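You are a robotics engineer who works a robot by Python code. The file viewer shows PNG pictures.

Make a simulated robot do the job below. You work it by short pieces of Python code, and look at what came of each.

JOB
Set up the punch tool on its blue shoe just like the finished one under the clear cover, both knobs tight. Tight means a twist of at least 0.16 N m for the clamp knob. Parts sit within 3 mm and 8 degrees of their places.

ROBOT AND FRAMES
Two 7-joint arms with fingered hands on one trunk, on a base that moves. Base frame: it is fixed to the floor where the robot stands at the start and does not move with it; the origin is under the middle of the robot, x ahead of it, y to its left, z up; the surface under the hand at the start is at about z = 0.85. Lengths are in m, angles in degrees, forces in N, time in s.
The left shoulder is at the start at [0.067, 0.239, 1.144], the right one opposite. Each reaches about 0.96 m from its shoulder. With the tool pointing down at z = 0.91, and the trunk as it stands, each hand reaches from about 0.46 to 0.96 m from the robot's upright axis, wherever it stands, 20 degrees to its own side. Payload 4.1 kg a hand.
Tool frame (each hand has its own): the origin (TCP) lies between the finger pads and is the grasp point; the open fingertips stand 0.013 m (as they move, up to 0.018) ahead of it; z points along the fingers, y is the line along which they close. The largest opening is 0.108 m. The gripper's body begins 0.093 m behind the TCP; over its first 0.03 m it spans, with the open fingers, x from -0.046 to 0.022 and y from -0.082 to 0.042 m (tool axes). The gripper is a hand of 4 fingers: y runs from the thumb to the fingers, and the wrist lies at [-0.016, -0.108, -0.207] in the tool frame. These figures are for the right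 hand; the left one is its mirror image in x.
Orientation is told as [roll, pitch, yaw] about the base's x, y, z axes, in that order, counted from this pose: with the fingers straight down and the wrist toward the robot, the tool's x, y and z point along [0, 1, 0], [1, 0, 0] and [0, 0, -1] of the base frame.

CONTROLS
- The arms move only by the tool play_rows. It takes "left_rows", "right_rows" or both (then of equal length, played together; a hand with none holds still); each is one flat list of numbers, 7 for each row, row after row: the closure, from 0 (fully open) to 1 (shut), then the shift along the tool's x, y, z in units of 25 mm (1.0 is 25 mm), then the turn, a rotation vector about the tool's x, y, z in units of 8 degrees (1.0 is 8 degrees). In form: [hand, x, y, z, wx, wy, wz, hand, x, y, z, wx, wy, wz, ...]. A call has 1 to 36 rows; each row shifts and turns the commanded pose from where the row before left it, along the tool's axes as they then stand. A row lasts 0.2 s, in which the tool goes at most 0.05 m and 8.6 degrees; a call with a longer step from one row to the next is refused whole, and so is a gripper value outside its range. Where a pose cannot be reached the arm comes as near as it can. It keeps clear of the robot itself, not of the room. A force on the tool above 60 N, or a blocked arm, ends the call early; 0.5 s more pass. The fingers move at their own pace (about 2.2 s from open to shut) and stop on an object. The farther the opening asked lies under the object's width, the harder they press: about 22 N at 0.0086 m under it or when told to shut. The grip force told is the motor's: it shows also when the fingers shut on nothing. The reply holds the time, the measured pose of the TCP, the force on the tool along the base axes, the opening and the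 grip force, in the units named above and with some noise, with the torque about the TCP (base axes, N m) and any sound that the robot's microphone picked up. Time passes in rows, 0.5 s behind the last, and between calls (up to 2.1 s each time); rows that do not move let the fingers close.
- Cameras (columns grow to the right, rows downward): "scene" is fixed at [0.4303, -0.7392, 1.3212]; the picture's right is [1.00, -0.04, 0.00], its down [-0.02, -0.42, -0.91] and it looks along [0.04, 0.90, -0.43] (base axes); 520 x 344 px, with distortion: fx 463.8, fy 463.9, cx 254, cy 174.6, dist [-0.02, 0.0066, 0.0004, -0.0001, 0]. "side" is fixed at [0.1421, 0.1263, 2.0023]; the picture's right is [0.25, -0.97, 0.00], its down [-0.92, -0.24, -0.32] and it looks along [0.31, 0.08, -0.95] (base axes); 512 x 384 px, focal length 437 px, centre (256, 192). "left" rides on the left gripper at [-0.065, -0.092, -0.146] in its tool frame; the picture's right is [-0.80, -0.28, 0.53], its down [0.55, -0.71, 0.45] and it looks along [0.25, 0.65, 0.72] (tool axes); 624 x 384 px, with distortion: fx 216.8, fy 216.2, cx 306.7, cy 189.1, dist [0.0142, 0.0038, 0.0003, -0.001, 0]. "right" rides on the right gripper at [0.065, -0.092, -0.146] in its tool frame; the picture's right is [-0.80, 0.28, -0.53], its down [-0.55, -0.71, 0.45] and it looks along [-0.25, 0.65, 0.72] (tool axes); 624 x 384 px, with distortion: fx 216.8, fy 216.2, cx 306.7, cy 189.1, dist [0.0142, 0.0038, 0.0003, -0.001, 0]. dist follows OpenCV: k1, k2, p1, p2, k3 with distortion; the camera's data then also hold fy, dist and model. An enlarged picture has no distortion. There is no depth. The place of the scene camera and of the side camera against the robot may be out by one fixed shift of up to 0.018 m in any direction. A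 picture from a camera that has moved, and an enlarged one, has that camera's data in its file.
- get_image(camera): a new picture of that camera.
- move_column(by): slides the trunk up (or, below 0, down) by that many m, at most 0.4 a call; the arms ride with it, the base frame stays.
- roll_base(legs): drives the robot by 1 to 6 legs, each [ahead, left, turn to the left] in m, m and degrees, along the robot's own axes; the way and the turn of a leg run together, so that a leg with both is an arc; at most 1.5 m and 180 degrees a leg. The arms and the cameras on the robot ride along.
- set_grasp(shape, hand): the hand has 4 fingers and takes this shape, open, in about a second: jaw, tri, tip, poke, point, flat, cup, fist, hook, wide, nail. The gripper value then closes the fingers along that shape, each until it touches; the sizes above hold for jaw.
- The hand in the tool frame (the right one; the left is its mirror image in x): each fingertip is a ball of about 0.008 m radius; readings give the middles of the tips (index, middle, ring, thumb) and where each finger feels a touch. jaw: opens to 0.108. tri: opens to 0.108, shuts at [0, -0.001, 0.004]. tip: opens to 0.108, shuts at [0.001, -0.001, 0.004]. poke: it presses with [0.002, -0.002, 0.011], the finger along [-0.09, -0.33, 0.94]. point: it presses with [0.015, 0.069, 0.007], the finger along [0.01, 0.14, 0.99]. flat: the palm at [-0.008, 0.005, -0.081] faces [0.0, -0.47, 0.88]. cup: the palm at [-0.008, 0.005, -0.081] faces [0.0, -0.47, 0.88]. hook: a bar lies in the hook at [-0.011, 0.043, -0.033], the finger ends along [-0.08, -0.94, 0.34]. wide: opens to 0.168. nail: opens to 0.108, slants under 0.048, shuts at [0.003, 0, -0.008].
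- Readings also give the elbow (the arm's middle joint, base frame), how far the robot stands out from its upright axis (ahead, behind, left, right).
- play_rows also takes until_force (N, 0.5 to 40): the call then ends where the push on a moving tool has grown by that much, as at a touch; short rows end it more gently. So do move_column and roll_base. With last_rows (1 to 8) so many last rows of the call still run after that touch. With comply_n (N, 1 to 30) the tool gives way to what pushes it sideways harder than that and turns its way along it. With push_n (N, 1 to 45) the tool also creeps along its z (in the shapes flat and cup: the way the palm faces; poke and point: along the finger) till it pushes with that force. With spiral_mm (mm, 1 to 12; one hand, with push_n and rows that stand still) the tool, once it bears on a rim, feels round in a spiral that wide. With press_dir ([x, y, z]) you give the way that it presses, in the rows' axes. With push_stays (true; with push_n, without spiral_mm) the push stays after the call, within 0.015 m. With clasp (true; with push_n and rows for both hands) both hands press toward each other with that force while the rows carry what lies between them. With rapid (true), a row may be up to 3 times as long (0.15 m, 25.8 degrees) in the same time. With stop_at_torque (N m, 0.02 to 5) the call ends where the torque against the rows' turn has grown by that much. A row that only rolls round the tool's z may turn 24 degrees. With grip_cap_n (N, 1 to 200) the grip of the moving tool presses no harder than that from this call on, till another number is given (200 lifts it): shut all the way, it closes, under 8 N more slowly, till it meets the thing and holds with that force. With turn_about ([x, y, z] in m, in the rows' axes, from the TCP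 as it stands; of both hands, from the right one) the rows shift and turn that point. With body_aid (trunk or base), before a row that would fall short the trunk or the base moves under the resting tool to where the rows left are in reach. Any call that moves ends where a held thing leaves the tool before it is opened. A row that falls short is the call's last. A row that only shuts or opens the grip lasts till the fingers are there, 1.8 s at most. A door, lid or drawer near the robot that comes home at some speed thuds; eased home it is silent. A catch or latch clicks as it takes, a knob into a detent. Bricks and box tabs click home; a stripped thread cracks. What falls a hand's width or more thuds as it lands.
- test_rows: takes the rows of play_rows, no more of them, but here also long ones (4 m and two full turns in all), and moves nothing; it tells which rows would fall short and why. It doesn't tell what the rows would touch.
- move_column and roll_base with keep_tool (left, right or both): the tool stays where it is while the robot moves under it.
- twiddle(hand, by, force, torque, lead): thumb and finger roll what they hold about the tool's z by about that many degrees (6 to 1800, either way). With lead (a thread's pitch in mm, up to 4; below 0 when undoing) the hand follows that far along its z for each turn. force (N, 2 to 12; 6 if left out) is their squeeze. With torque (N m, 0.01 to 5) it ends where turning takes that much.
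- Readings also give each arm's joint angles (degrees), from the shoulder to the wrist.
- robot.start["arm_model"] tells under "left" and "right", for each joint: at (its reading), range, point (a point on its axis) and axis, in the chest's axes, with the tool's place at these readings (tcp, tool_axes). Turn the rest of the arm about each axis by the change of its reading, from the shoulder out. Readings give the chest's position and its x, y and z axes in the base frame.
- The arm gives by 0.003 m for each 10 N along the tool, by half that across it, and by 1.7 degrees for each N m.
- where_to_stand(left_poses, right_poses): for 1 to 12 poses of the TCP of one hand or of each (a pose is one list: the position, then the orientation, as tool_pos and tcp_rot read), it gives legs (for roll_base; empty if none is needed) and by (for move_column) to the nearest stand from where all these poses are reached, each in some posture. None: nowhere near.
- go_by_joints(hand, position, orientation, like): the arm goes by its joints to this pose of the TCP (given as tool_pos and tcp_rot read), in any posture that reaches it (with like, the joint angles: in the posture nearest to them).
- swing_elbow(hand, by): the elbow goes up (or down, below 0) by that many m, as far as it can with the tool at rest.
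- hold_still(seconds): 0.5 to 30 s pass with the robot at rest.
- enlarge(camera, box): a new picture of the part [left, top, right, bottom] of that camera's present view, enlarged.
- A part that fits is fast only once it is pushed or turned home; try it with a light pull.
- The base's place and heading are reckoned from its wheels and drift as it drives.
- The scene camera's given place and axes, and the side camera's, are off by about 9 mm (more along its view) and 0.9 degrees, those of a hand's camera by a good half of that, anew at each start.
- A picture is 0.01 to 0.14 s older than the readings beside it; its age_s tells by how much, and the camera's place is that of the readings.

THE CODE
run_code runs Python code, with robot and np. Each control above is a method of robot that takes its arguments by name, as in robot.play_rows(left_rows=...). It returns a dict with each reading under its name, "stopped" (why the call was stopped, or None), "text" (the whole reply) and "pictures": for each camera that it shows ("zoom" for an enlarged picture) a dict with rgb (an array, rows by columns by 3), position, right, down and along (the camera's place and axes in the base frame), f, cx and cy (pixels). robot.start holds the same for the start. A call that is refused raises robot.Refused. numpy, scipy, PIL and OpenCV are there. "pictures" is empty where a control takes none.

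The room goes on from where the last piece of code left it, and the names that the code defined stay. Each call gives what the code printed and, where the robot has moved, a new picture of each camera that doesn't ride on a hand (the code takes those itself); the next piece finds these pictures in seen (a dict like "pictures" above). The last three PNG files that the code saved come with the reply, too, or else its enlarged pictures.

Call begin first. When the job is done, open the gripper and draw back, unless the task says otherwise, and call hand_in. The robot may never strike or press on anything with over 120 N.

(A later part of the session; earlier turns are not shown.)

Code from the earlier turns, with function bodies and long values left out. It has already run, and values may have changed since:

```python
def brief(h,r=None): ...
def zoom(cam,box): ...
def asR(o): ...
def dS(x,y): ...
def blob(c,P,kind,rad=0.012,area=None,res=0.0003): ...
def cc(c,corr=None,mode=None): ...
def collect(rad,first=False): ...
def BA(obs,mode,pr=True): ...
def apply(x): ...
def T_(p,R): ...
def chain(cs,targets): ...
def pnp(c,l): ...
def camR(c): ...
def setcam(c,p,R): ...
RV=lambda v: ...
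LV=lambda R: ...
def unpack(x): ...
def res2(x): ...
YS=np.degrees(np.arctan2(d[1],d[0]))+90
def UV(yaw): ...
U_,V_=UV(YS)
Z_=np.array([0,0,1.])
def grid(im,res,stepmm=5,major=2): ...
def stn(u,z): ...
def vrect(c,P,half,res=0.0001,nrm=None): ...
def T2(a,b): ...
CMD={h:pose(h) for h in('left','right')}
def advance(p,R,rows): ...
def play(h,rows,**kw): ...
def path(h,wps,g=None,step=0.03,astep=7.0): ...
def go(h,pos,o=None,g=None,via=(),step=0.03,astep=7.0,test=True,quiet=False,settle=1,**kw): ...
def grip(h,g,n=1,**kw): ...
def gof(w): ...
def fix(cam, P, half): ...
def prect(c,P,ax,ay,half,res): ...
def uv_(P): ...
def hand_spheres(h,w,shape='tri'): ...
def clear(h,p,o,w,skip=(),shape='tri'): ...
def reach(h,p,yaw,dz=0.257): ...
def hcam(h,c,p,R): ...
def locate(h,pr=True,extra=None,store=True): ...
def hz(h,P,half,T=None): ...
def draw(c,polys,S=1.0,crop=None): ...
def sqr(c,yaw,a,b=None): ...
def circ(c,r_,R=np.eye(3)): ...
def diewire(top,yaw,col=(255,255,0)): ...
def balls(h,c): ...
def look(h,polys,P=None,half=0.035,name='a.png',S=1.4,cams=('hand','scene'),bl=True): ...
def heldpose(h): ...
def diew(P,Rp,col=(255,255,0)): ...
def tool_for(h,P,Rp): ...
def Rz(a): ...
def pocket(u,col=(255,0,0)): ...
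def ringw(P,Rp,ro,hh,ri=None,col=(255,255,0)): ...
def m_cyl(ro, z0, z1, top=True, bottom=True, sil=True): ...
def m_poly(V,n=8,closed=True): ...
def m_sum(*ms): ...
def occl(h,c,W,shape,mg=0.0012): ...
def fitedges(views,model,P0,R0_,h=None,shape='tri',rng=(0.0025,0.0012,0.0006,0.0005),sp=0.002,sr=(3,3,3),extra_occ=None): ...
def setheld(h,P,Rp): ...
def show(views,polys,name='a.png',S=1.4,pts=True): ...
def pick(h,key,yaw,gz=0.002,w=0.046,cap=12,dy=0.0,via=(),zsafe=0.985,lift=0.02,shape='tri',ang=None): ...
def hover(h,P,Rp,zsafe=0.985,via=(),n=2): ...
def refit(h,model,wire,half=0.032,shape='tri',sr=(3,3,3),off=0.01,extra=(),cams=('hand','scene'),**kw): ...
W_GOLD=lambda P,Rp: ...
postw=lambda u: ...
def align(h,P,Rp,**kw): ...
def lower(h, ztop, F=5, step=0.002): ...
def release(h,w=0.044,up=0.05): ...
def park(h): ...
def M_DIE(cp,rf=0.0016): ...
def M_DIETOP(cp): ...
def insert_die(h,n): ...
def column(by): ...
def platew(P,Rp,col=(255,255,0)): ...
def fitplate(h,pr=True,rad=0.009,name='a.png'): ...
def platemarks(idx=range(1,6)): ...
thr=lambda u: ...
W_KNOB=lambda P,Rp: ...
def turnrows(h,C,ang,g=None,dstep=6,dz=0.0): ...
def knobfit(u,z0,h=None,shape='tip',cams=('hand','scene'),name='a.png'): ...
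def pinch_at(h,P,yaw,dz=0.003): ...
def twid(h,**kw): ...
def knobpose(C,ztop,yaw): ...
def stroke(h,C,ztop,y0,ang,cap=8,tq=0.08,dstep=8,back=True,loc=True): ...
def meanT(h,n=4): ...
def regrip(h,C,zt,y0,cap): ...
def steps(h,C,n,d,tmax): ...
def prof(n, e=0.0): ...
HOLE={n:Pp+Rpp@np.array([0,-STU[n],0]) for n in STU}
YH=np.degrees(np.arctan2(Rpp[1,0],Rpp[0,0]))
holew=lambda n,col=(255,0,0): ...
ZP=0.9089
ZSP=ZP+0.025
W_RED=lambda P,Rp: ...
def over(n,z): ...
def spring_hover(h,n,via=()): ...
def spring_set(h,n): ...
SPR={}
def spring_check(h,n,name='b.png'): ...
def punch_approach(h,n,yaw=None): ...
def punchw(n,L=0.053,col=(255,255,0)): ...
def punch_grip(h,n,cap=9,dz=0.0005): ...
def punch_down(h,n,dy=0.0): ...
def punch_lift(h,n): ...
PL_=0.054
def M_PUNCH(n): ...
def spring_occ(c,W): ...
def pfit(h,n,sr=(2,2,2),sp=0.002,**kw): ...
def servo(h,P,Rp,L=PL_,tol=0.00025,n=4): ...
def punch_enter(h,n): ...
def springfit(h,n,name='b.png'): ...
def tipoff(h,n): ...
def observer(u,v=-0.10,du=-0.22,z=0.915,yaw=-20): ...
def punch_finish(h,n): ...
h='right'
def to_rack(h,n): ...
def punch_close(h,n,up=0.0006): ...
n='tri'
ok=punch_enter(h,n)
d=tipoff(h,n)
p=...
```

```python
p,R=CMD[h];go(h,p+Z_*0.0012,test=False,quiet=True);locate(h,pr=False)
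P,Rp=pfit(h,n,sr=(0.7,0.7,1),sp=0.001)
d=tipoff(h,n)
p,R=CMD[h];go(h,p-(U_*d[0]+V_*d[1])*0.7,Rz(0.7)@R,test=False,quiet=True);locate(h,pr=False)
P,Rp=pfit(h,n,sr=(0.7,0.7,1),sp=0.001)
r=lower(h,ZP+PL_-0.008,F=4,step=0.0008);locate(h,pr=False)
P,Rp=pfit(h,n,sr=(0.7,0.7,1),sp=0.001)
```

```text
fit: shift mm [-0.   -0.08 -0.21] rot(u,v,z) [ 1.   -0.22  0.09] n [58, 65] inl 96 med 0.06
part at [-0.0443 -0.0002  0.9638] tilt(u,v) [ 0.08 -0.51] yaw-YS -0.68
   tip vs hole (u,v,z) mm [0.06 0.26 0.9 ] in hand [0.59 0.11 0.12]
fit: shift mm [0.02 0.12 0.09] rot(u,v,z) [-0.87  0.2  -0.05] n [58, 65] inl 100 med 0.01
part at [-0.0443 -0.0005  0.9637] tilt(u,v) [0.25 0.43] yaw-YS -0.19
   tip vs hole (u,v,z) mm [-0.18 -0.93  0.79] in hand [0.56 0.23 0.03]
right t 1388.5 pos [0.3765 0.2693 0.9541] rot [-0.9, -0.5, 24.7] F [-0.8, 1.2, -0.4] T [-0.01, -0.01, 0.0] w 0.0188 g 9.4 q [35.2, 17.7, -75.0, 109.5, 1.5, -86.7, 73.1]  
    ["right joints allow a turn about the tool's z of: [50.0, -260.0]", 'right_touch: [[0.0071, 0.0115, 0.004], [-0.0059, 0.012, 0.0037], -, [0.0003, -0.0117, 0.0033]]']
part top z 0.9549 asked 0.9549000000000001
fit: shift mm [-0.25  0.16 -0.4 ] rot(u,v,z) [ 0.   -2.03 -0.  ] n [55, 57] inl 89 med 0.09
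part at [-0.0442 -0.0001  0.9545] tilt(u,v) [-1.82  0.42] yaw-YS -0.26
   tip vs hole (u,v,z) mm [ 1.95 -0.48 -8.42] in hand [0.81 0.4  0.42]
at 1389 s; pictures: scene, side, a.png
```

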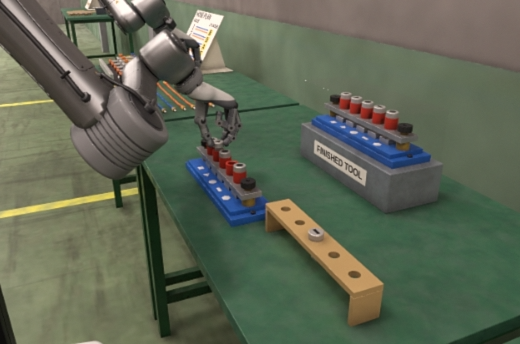

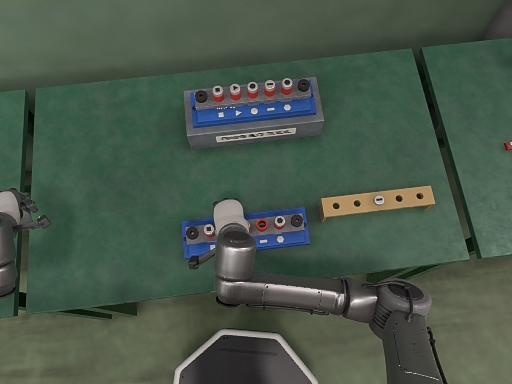

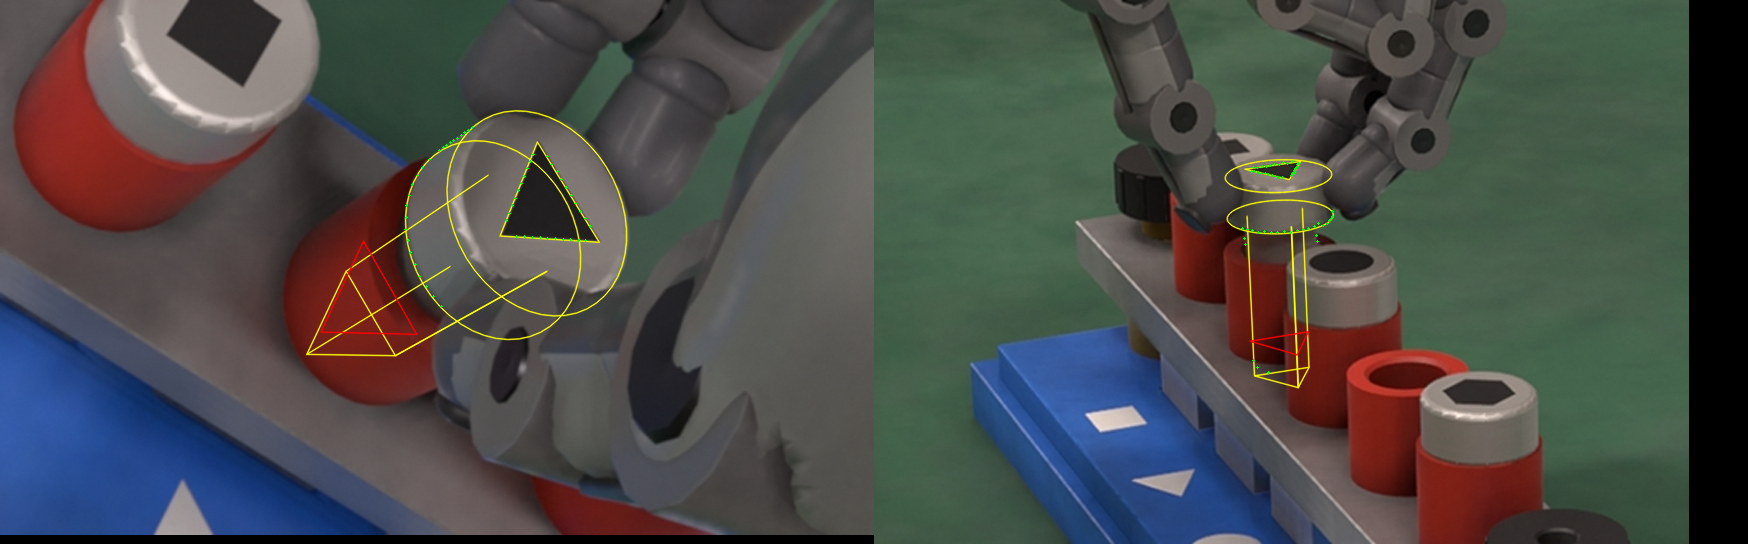

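```python
setheld(h,heldpose(h)[0],Rz(YH))
ok=punch_finish(h,n);print(ok)
```

```text
right t 1391.8 pos [0.3765 0.2692 0.9476] rot [-1.0, -0.5, 24.7] F [0.1, -1.5, 1.8] T [-0.01, -0.02, 0.01] w 0.019 g 9.2 q [34.7, 17.6, -75.3, 108.3, 0.9, -85.5, 73.3]  
    ["right joints allow a turn about the tool's z of: [50.0, -90.0]", 'right_touch: [[0.0067, 0.0125, 0.004], [-0.0054, 0.0109, 0.0043], -, [0.0003, -0.0125, 0.0025]]']
part top z 0.9454 asked 0.9454000000000001
right t 1393.8 pos [0.3763 0.2694 0.9474] rot [-0.9, -0.5, 24.7] F [0.05, 0.16, 0.17] T [0.01, 0.0, 0.06] w 0.0401 g 0.0 q [34.7, 17.6, -75.3, 108.3, 0.9, -85.5, 73.3]  
    ["right joints allow a turn about the tool's z of: [50.0, -90.0]"]
fit: shift mm [ 0.28 -0.4   0.1 ] rot(u,v,z) [-0.01  0.    0.14] n [30, 30] inl 60 med 0.0
True
at 1396 s; pictures: scene, side, b.png
```

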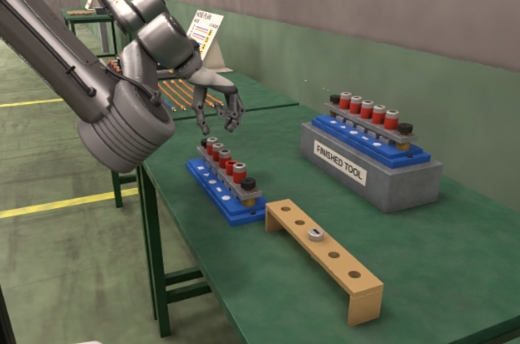

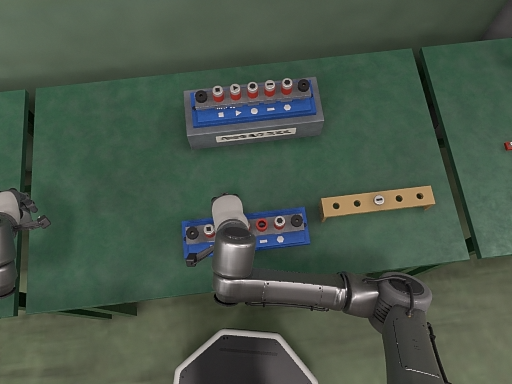

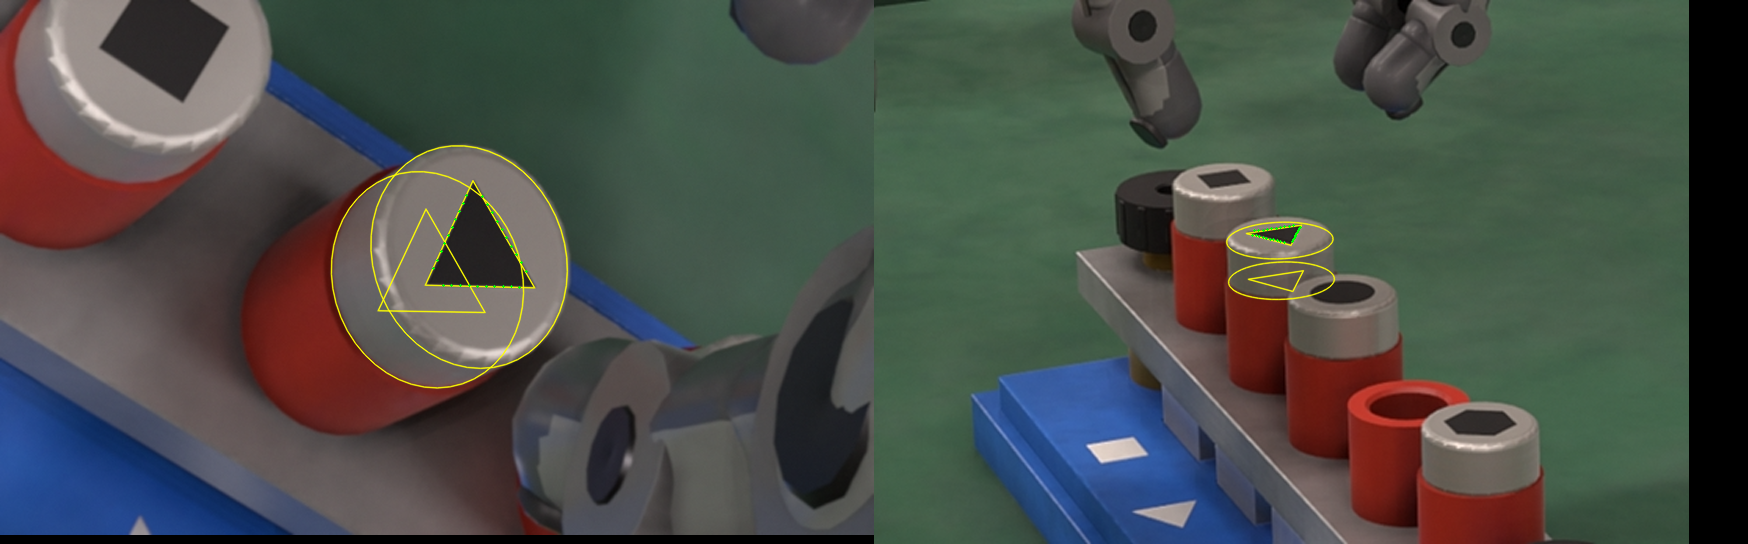

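```python
n='slot'
to_rack(h,n)
```

```text
locate right [ 0.5488 -0.0857  0.9719] [ 0.06 -0.11 21.63] vs cmd mm [-0.23 -0.36 -0.71] {'k2': 0.03}
locate right [ 0.5495 -0.0865  0.9371] [ 0.07 -0.1  21.61] vs cmd mm [ 0.44 -1.18 -0.53] {'k2': 0.03}
locate right [ 0.5492 -0.0854  0.9264] [ 0.15  0.01 21.28] vs cmd mm [ 0.11 -0.04 -0.29] {'k2': 0.01}
right t 1407.9 pos [ 0.549  -0.0845  0.9234] rot [0.2, 0.0, 21.7] F [0.8, 0.0, 2.1] T [-0.03, -0.07, 0.03] w 0.0358 g 0.0 q [23.3, 56.3, -53.5, 104.1, 24.1, -46.3, 50.8] STOP: stopped in row 11 (right hand): the force on the tool changed by as much as was asked; the commanded pose now lies on the row's line, as far along as the tool got
    ["right joints allow a turn about the tool's z of: [200.0, -40.0]", "stopped in row 11 (right hand): the force on the tool changed by as much as was asked; the commanded pose now lies on the row's line, as far along as the tool got", 'right_touch: [-, [-0.0129, 0.0231, 0.0128], -, -]']
locate right [ 0.5491 -0.0845  0.9234] [ 0.09  0.01 21.64] vs cmd mm [0.01 0.84 0.01] {'k2': 0.01}
right t 1408.4 pos [ 0.5489 -0.0846  0.9234] rot [0.2, 0.0, 21.7] F [0.44, 0.21, 2.29] T [0.0, -0.06, 0.03] w 0.0358 g 0.0 q [23.3, 56.3, -53.5, 104.1, 24.1, -46.3, 50.8]  
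    ['right_touch: [-, [-0.0133, 0.0233, 0.0133], -, -]']
tool over head top (u,v,z) [-0.78  0.32  0.76]
at 1408 s; pictures: scene, side, a.png
```

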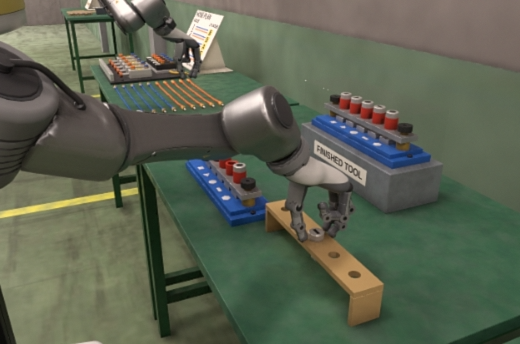

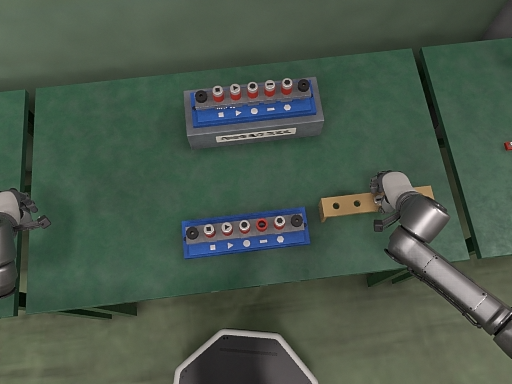

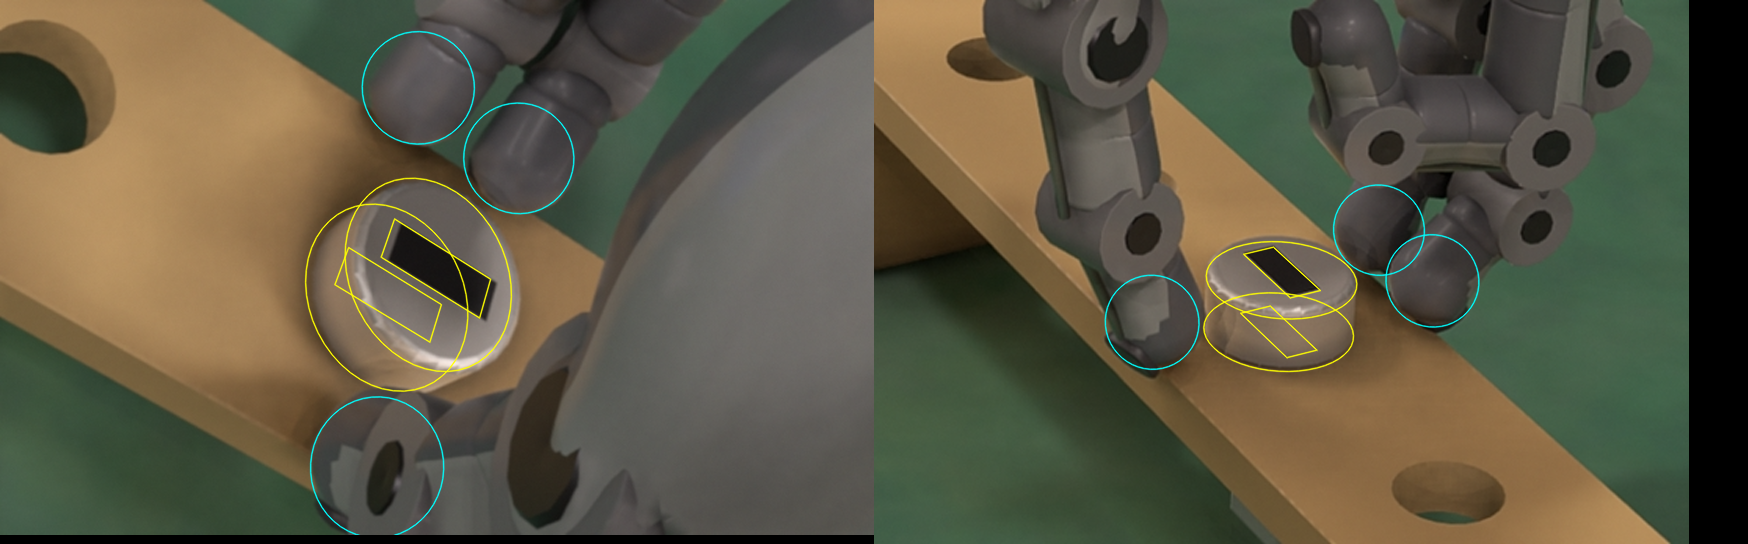

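```python
punch_close(h,n,up=0.0011)
```

```text
[ 0.33 -0.25  0.06] 0.0199 [[0.006, 0.0099, 0.0046], [-0.0067, 0.01, 0.0036], None, [-0.0001, -0.0146, 0.0031]]
locate right [ 0.5501 -0.0856  0.9246] [ 0.22  0.09 21.67] vs cmd mm [ 0.86 -0.56  0.06] {'k2': 0.04}
at 1413 s; pictures: scene, side, a.png
```

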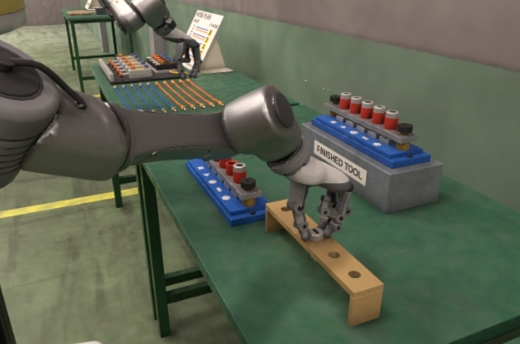

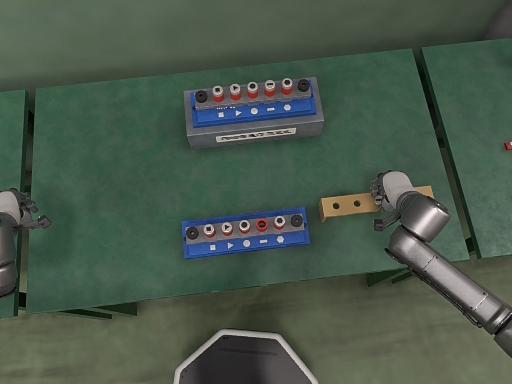

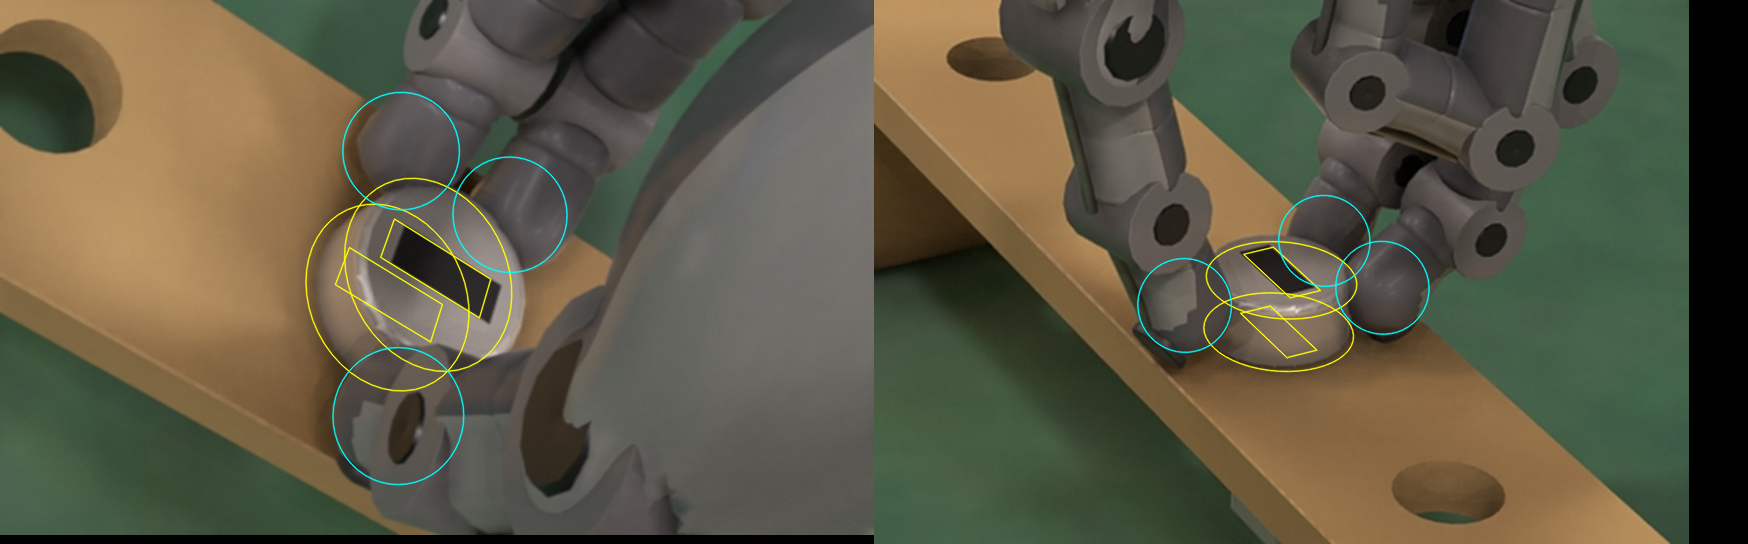

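```python
ok=punch_lift(h,n);print(ok)
locate(h)
P,Rp=heldpose(h)
look(h,punchw(n,PL_)(P,Rp),P=P-Z_*0.025,half=0.045)
```

```text
lift 0.003 [ 0.92 -0.23 -0.64] 0.0187 [[0.0073, 0.01, 0.0037], [-0.0068, 0.0105, 0.0031], None, [-0.0006, -0.0143, 0.0024]]
lift 0.008 [ 1.15 -0.42 -0.63] 0.0181 [[0.0072, 0.0105, 0.005], [-0.0075, 0.009, 0.0047], None, [0.0001, -0.0132, 0.0034]]
lift 0.014 [-0.27  0.13 -1.24] 0.0182 [[0.0059, 0.0101, 0.0045], [-0.0062, 0.009, 0.0036], None, [0.0001, -0.014, 0.0028]]
lift 0.03 [ 0.08  0.04 -1.05] 0.0173 [[0.0059, 0.0098, 0.005], [-0.0059, 0.0088, 0.0053], None, [-0.0003, -0.0139, 0.0033]]
True
locate right [ 0.5498 -0.0843  0.9776] [ 0.16  0.16 21.74] vs cmd mm [-0.68  1.39 -1.92] {'f4': 0.04}
at 1424 s; pictures: scene, side, a.png
```

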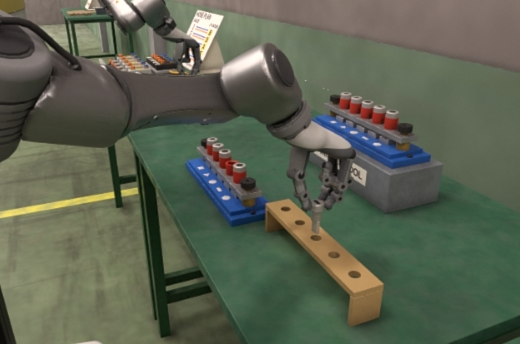

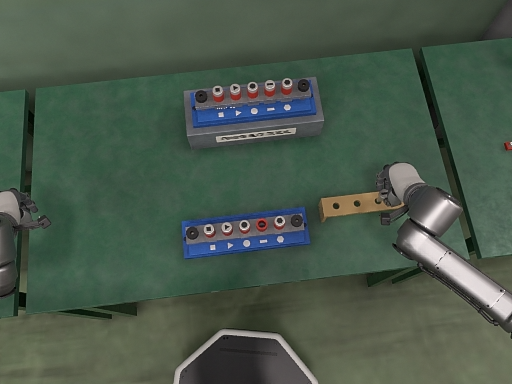

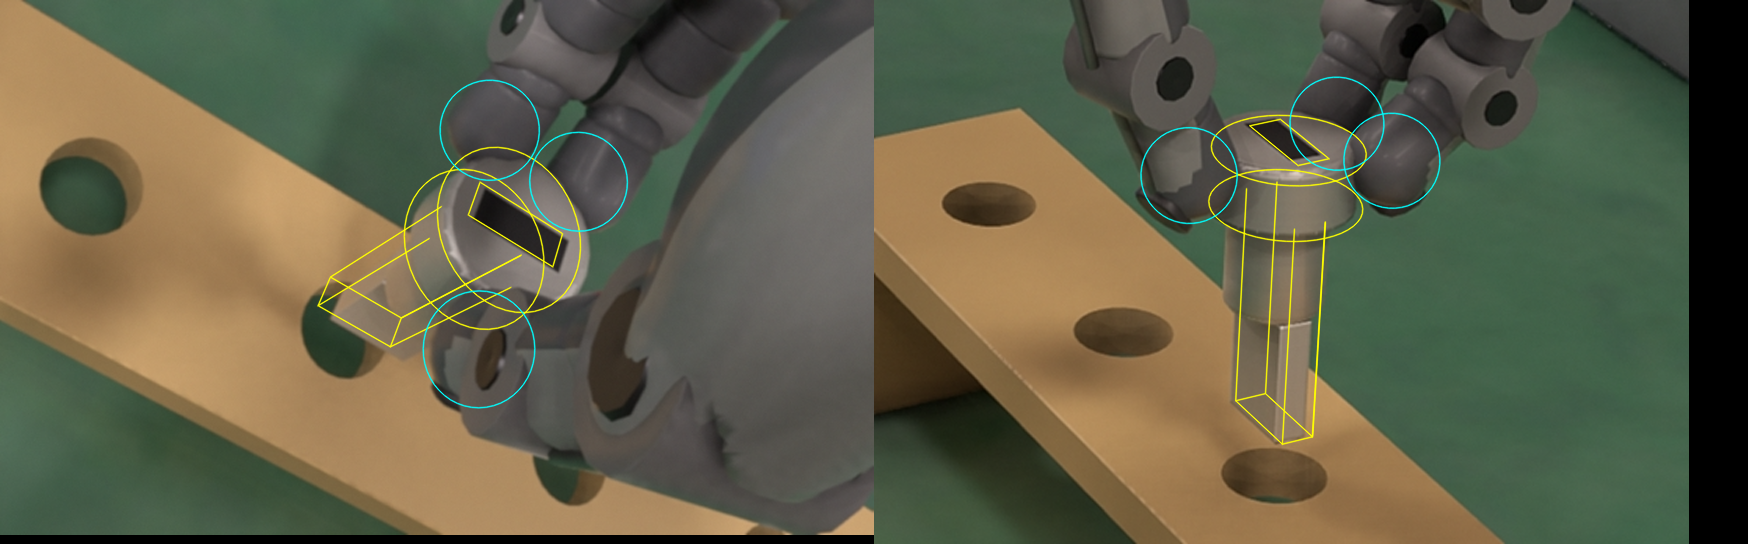

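```python
hover(h,np.r_[SPR[n][:2],ZSP+0.060],Rz(YS),zsafe=1.022)
brief(h)
P,Rp=pfit(h,n,sr=(3,3,3),rng=(0.004,0.0025,0.0012,0.0006,0.0005))
P,Rp=pfit(h,n)
```

```text
locate right [0.41   0.19   0.9941] [ 0.04  0.21 21.62] vs cmd mm [ 0.74  1.42 -1.75] {'f0': 0.07, 'f1': 0.15, 's0': 0.07, 's1': 0.07, 's2': 0.03, 's3': 0.11, 's4': 0.22}
right t 1429.8 pos [0.41   0.191  0.9951] rot [0.0, 0.1, 21.6] F [0.06, 0.04, -1.03] T [-0.01, 0.01, -0.01] w 0.0176 g 9.1 q [34.5, 28.8, -68.5, 120.0, 7.3, -88.1, 71.4]  
    ['right_touch: [[0.0077, 0.0102, 0.004], [-0.0063, 0.0089, 0.0045], -, [-0.0004, -0.0139, 0.0032]]']
fit: shift mm [ 0.43 -1.04  0.95] rot(u,v,z) [-1.46 -2.43 -2.16] n [95, 112] inl 174 med 0.07
part at [ 0.0426 -0.0002  0.9931] tilt(u,v) [-2.58  1.63] yaw-YS -2.25
   tip vs hole (u,v,z) mm [ 1.44 -1.88 30.26] in hand [ 0.17 -1.94  0.97]
fit: shift mm [-0.01  0.   -0.04] rot(u,v,z) [-0.09  0.01 -0.02] n [95, 112] inl 173 med 0.09
part at [ 0.0426 -0.0002  0.9931] tilt(u,v) [-2.57  1.72] yaw-YS -2.28
   tip vs hole (u,v,z) mm [ 1.42 -1.96 30.22] in hand [ 0.18 -1.94  1.01]
at 1430 s; pictures: scene, side, a.png
```

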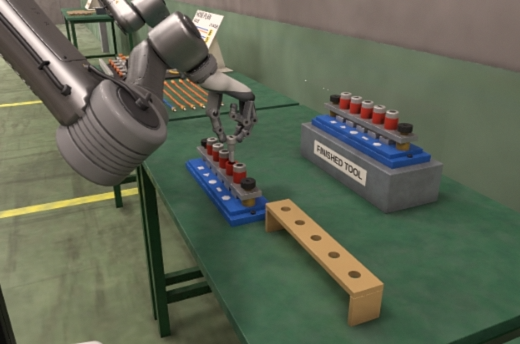

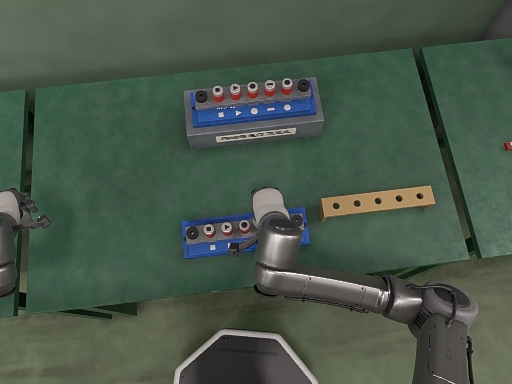

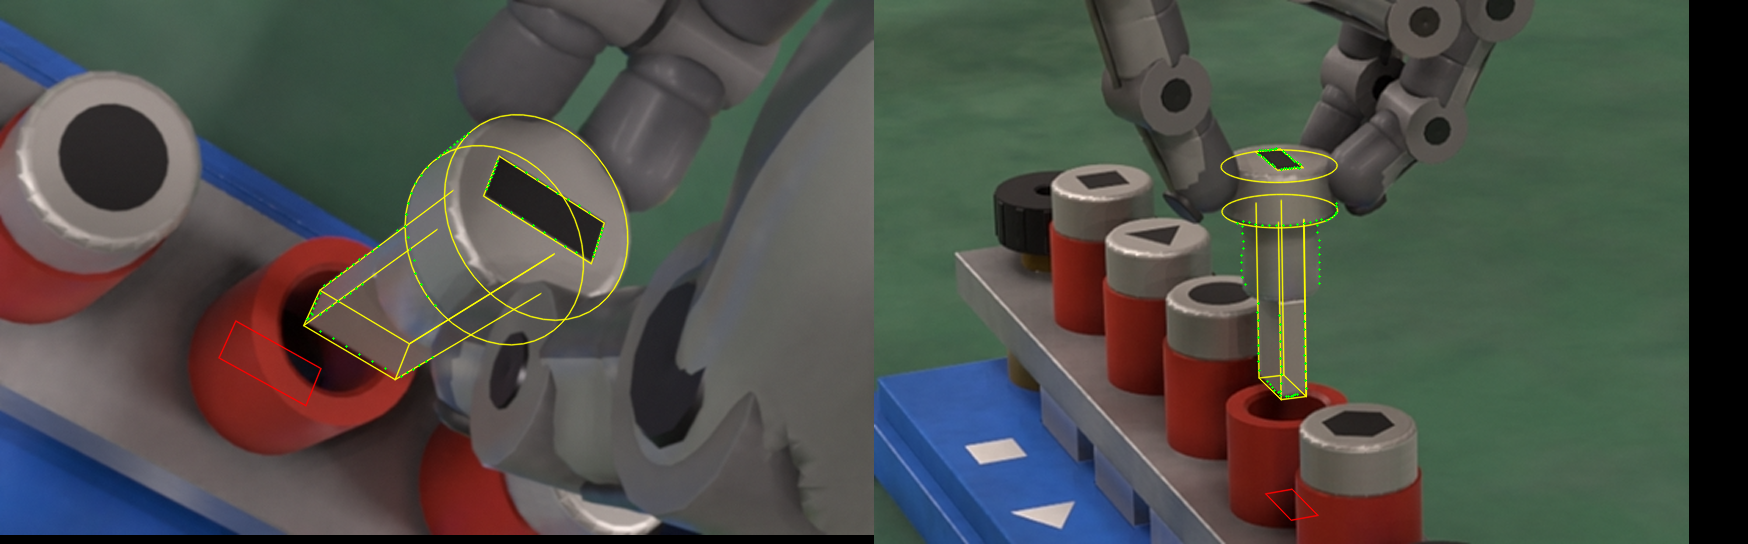

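```python
align(h,np.r_[(SPR[n][:2]+HOLE[n][:2])/2,ZSP+PL_+0.003],Rz(YH));locate(h,pr=False)
ok=punch_enter(h,n);print(ok)
springfit(h,n)
```

```text
servo: left (u,v,z) mm [0.55 0.57 0.15] deg [0.05 0.01 0.21] after 4
fit: shift mm [ 0.01 -0.22  0.14] rot(u,v,z) [ 0.49  1.12 -0.11] n [93, 110] inl 158 med 0.09
part at [ 0.0428 -0.0009  0.9899] tilt(u,v) [ 1.07 -0.48] yaw-YS -0.27
   tip vs hole (u,v,z) mm [-1.79 -0.59 26.97] in hand [ 0.19 -2.16  0.86]
servo: left (u,v,z) mm [0.25 0.16 0.  ] deg [-0.03 -0.01 -0.18] after 1
right t 1441.6 pos [0.4116 0.1892 0.9763] rot [1.6, -1.0, 24.2] F [-0.2, 0.5, -1.4] T [-0.01, 0.01, 0.0] w 0.0189 g 9.2 q [32.6, 30.2, -69.0, 118.6, 5.6, -81.6, 70.0]  
    ["right joints allow a turn about the tool's z of: [50.0, -80.0]", 'right_touch: [[0.0066, 0.01, 0.0045], [-0.0062, 0.009, 0.0038], -, [0.0003, -0.0154, 0.0039]]']
part top z 0.9759 asked 0.9759000000000001
servo: left (u,v,z) mm [ 0.2  -0.    0.31] deg [-0.08 -0.03 -0.22] after 3
right t 1449.4 pos [0.4095 0.1884 0.9654] rot [1.6, -1.0, 24.2] F [-0.6, 0.2, -1.2] T [-0.02, -0.01, -0.04] w 0.018 g 9.3 q [32.1, 30.2, -70.0, 117.0, 4.7, -79.8, 70.6]  
    ["right joints allow a turn about the tool's z of: [60.0, -80.0]", 'right_touch: [[0.0075, 0.0099, 0.0039], [-0.0058, 0.0094, 0.0043], -, [-0.0003, -0.0151, 0.002]]']
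part top z 0.9649 asked 0.9649000000000001
fit: shift mm [-0.03  0.03 -0.09] rot(u,v,z) [-0.16 -0.15  0.02] n [58, 68] inl 102 med 0.07
part at [ 0.0435 -0.0003  0.9641] tilt(u,v) [-0.1   0.17] yaw-YS 0.26
   tip vs hole (u,v,z) mm [-0.01 -0.51  1.19] in hand [ 0.21 -2.13  0.95]
True
fit: shift mm [0.02 0.15 0.15] rot(u,v,z) [ 0.1   0.03 -0.  ] n [59, 43] inl 100 med 0.01
spring now off [0.02 0.15 0.15] before [-0.38 -0.51]
at 1450 s; pictures: scene, side, a.png, b.png
```

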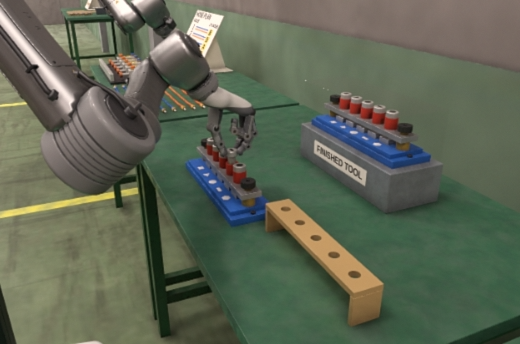

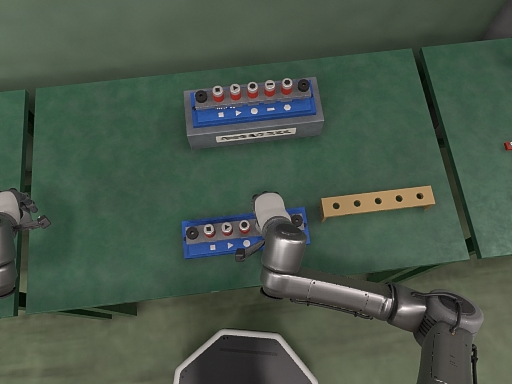

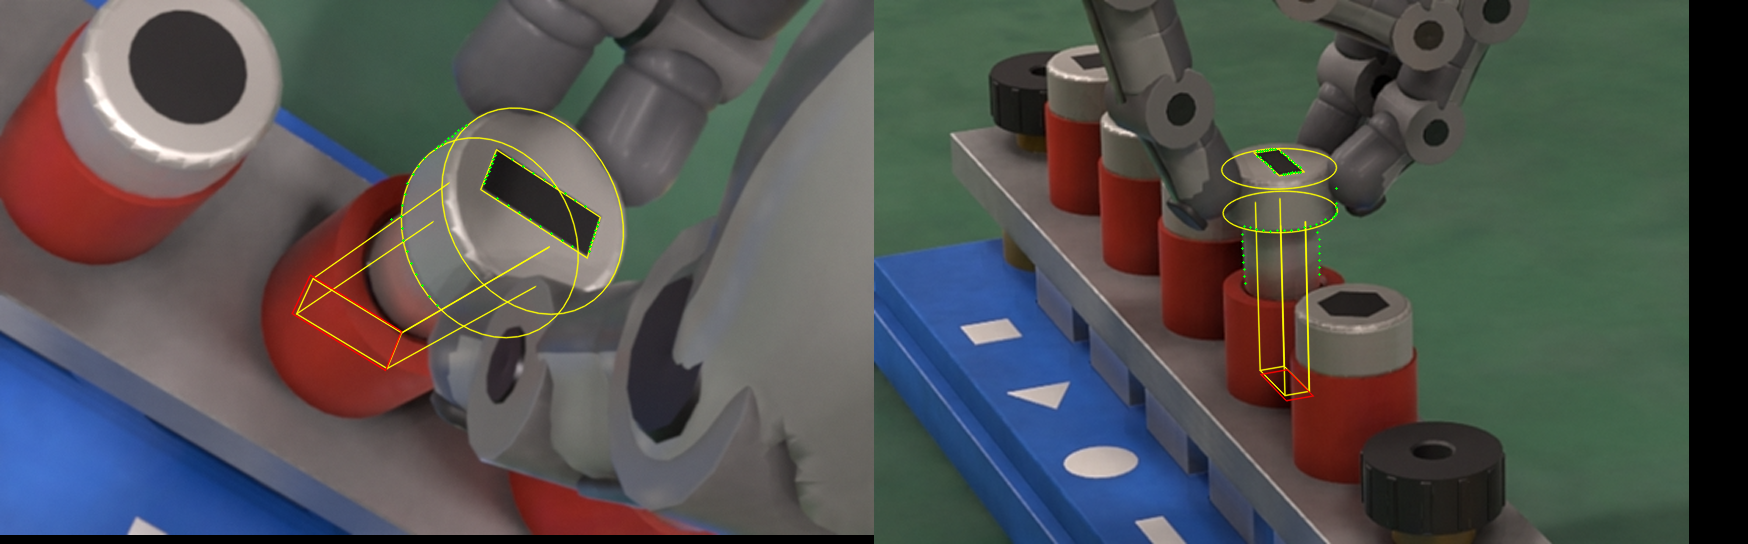

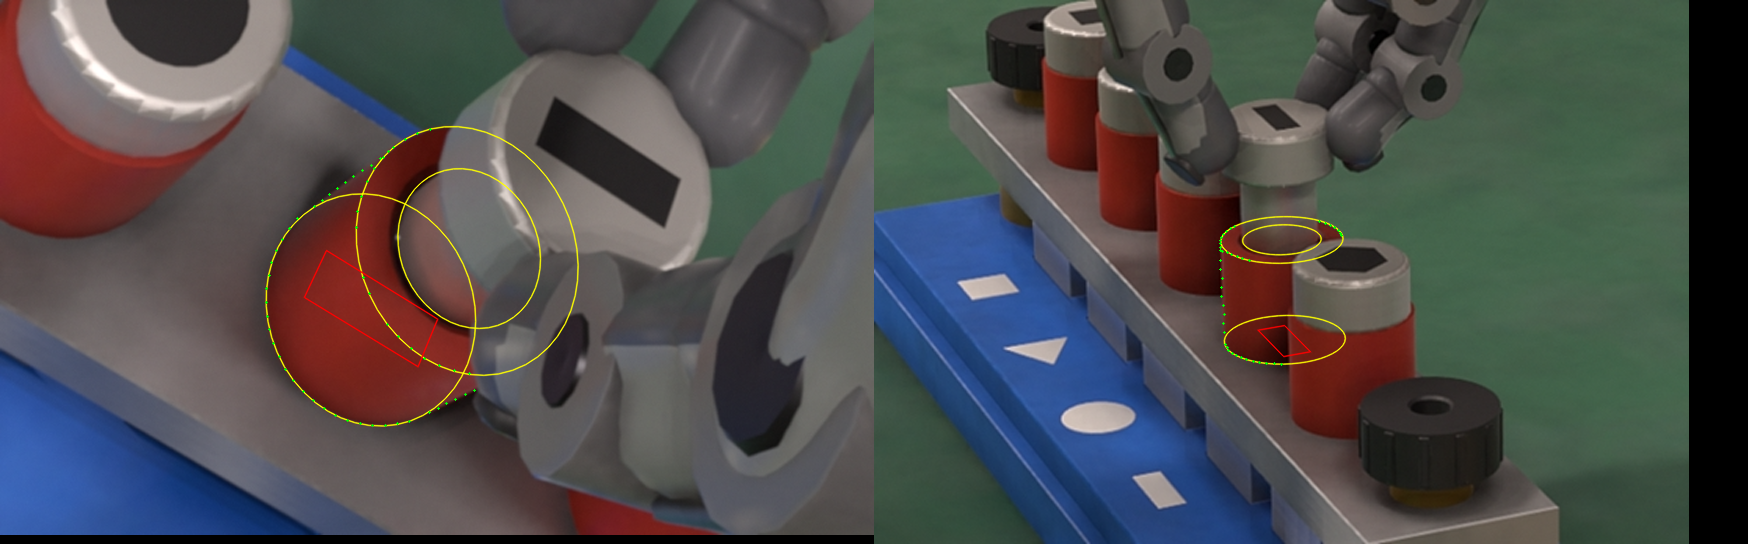

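```python
p,R=CMD[h];go(h,p+V_*0.0003,test=False,quiet=True)
r=lower(h,ZP+PL_-0.008,F=4,step=0.0008);locate(h,pr=False)
P,Rp=pfit(h,n,sr=(0.7,0.7,1),sp=0.001)
```

```text
right t 1453.9 pos [0.4104 0.1894 0.957 ] rot [1.6, -1.0, 24.2] F [0.2, -0.8, -0.7] T [-0.01, -0.06, 0.03] w 0.0182 g 8.8 q [31.6, 29.9, -70.3, 115.7, 3.9, -78.6, 70.6]  
    ["right joints allow a turn about the tool's z of: [60.0, -80.0]", 'right_touch: [[0.0068, 0.0099, 0.0045], [-0.0066, 0.0084, 0.0041], -, [-0.0001, -0.0149, 0.0019]]']
part top z 0.9549 asked 0.9549000000000001
fit: shift mm [-0.15 -0.02  0.08] rot(u,v,z) [ 0.71 -1.66 -0.14] n [56, 63] inl 99 med 0.02
part at [0.0424 0.0001 0.9554] tilt(u,v) [-1.74 -0.55] yaw-YS 0.13
   tip vs hole (u,v,z) mm [ 0.49  0.55 -7.54] in hand [ 0.37 -2.14  0.87]
at 1454 s; pictures: scene, side, a.png
```

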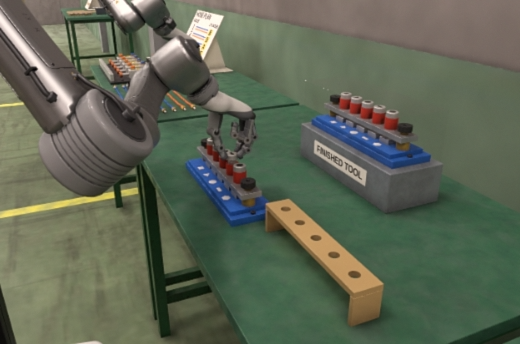

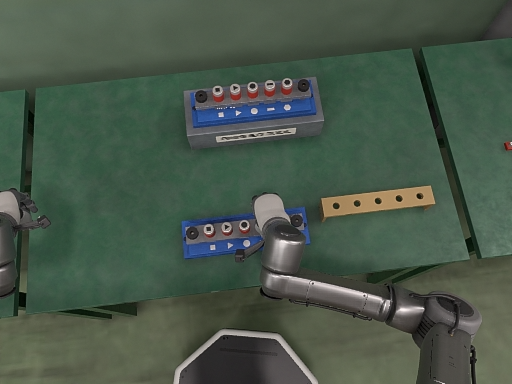

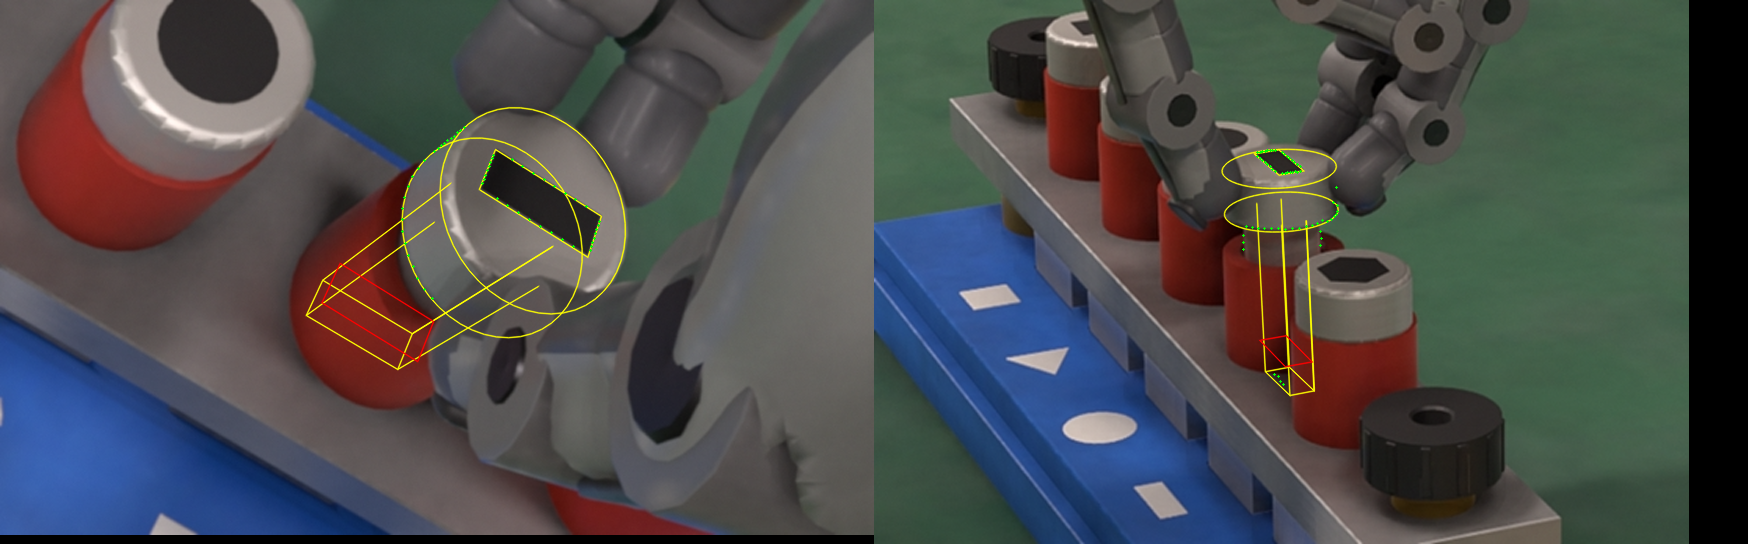

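```python
p,R=CMD[h];go(h,p+U_*0.0008,test=False,quiet=True,until_force=4);locate(h,pr=False)
setheld(h,heldpose(h)[0],Rz(YH))
ok=punch_finish(h,n);print(ok)
```

```text
right t 1458.5 pos [0.4111 0.1894 0.9475] rot [1.6, -1.0, 24.2] F [0.6, -0.6, 0.8] T [-0.02, -0.01, 0.01] w 0.0183 g 8.5 q [31.0, 29.7, -70.5, 114.4, 3.2, -77.3, 70.6]  
    ["right joints allow a turn about the tool's z of: [60.0, -80.0]", 'right_touch: [[0.0074, 0.0097, 0.0041], [-0.0058, 0.0091, 0.0038], -, [0.0002, -0.0147, 0.0036]]']
part top z 0.9454 asked 0.9454000000000001
right t 1460.6 pos [0.4114 0.1892 0.9461] rot [1.6, -1.0, 24.2] F [0.38, -0.38, 0.65] T [-0.01, 0.0, 0.0] w 0.0405 g 0.0 q [30.9, 29.6, -70.5, 114.3, 3.1, -77.2, 70.7]  
    ["right joints allow a turn about the tool's z of: [60.0, -80.0]"]
fit: shift mm [0.28 0.38 0.05] rot(u,v,z) [-0.1   0.05  0.12] n [32, 32] inl 64 med 0.01
True
at 1463 s; pictures: scene, side, b.png
```

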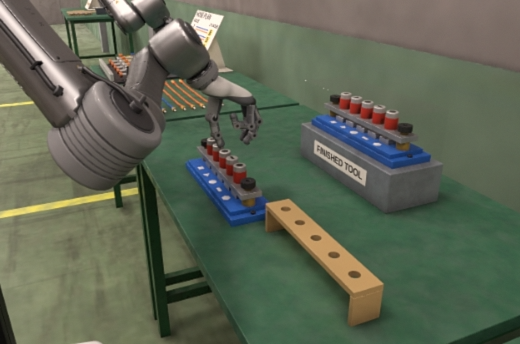

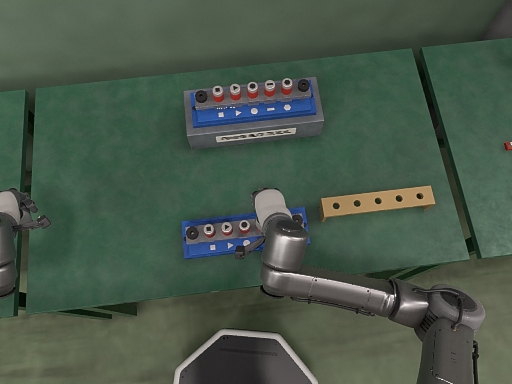

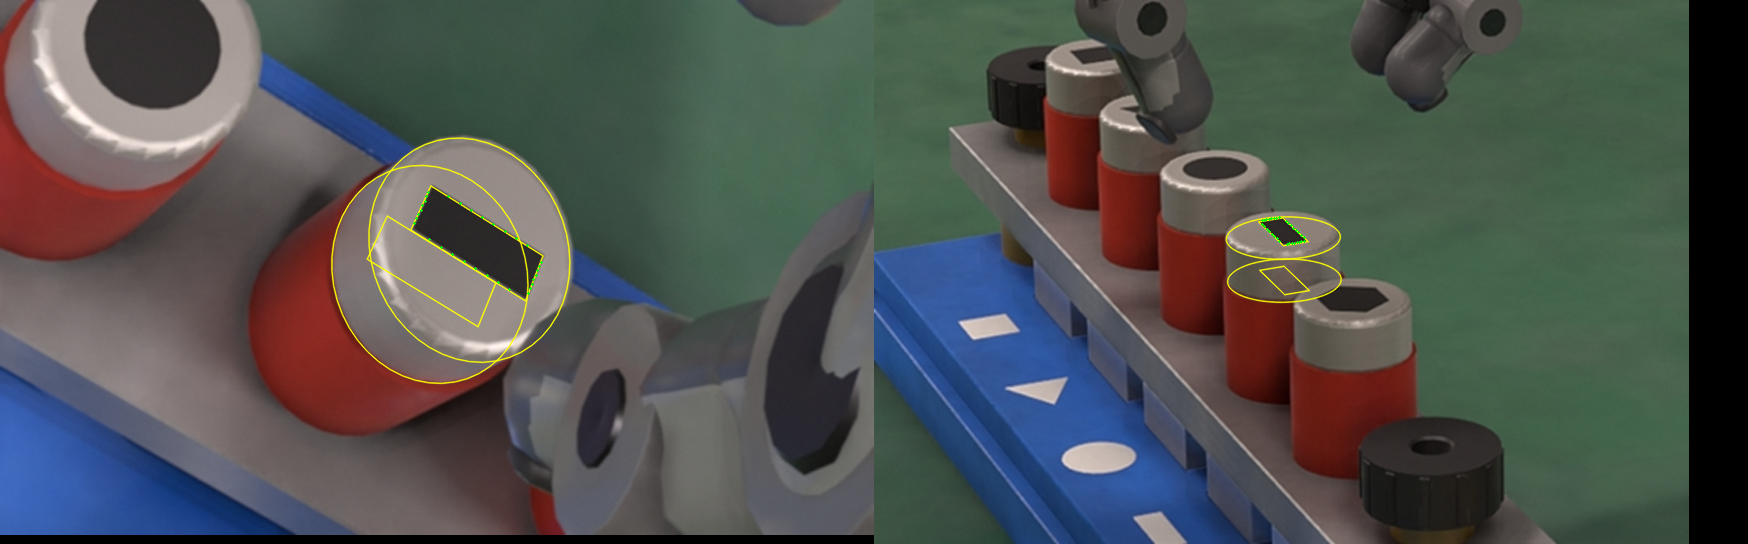

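```python
p,R=CMD[h];go(h,[p[0],p[1],1.03],YS,quiet=True)
park('right')
grip('right',0.0,3,grip_cap_n=200);grip('left',0.0,3)
brief('right');brief('left')
from PIL import Image
a=zoom('side',[175,190,320,275]);b=zoom('side',[180,62,325,147])
c=zoom('scene',[172,125,288,235]);d=zoom('scene',[305,75,445,185])
def two(x,y,name):
    A=Image.fromarray(x['rgb']);B=Image.fromarray(y['rgb']);s=900/A.width;A=A.resize((900,int(A.height*s)),Image.LANCZOS);s=900/B.width;B=B.resize((900,int(B.height*s)),Image.LANCZOS)
    S=Image.new('RGB',(1800,max(A.height,B.height)));S.paste(A,(0,0));S.paste(B,(900,0));S.save(name)
two(a,b,'a.png');two(c,d,'b.png')
```

```text
right t 1478.4 pos [ 0.2696 -0.4199  1.0492] rot [0.1, 0.0, -34.8] F [0.04, -0.05, 0.0] T [-0.04, 0.02, -0.01] w 0.1051 g 0.0 q [-64.3, 72.0, 16.8, 134.5, 13.8, -53.2, 91.1]  
    ["left joints allow a turn about the tool's z of: [360.0, -90.0]"]
left t 1478.4 pos [0.27   0.6993 1.0211] rot [0.0, 0.2, 45.1] F [0.06, -0.03, -0.12] T [0.02, 0.01, 0.05] w 0.1037 g 0.0 q [18.1, 94.0, -63.7, 126.9, 16.3, -56.9, 111.9]  
    ["left joints allow a turn about the tool's z of: [360.0, -90.0]"]
at 1478 s; pictures: scene, side, a.png, b.png
```

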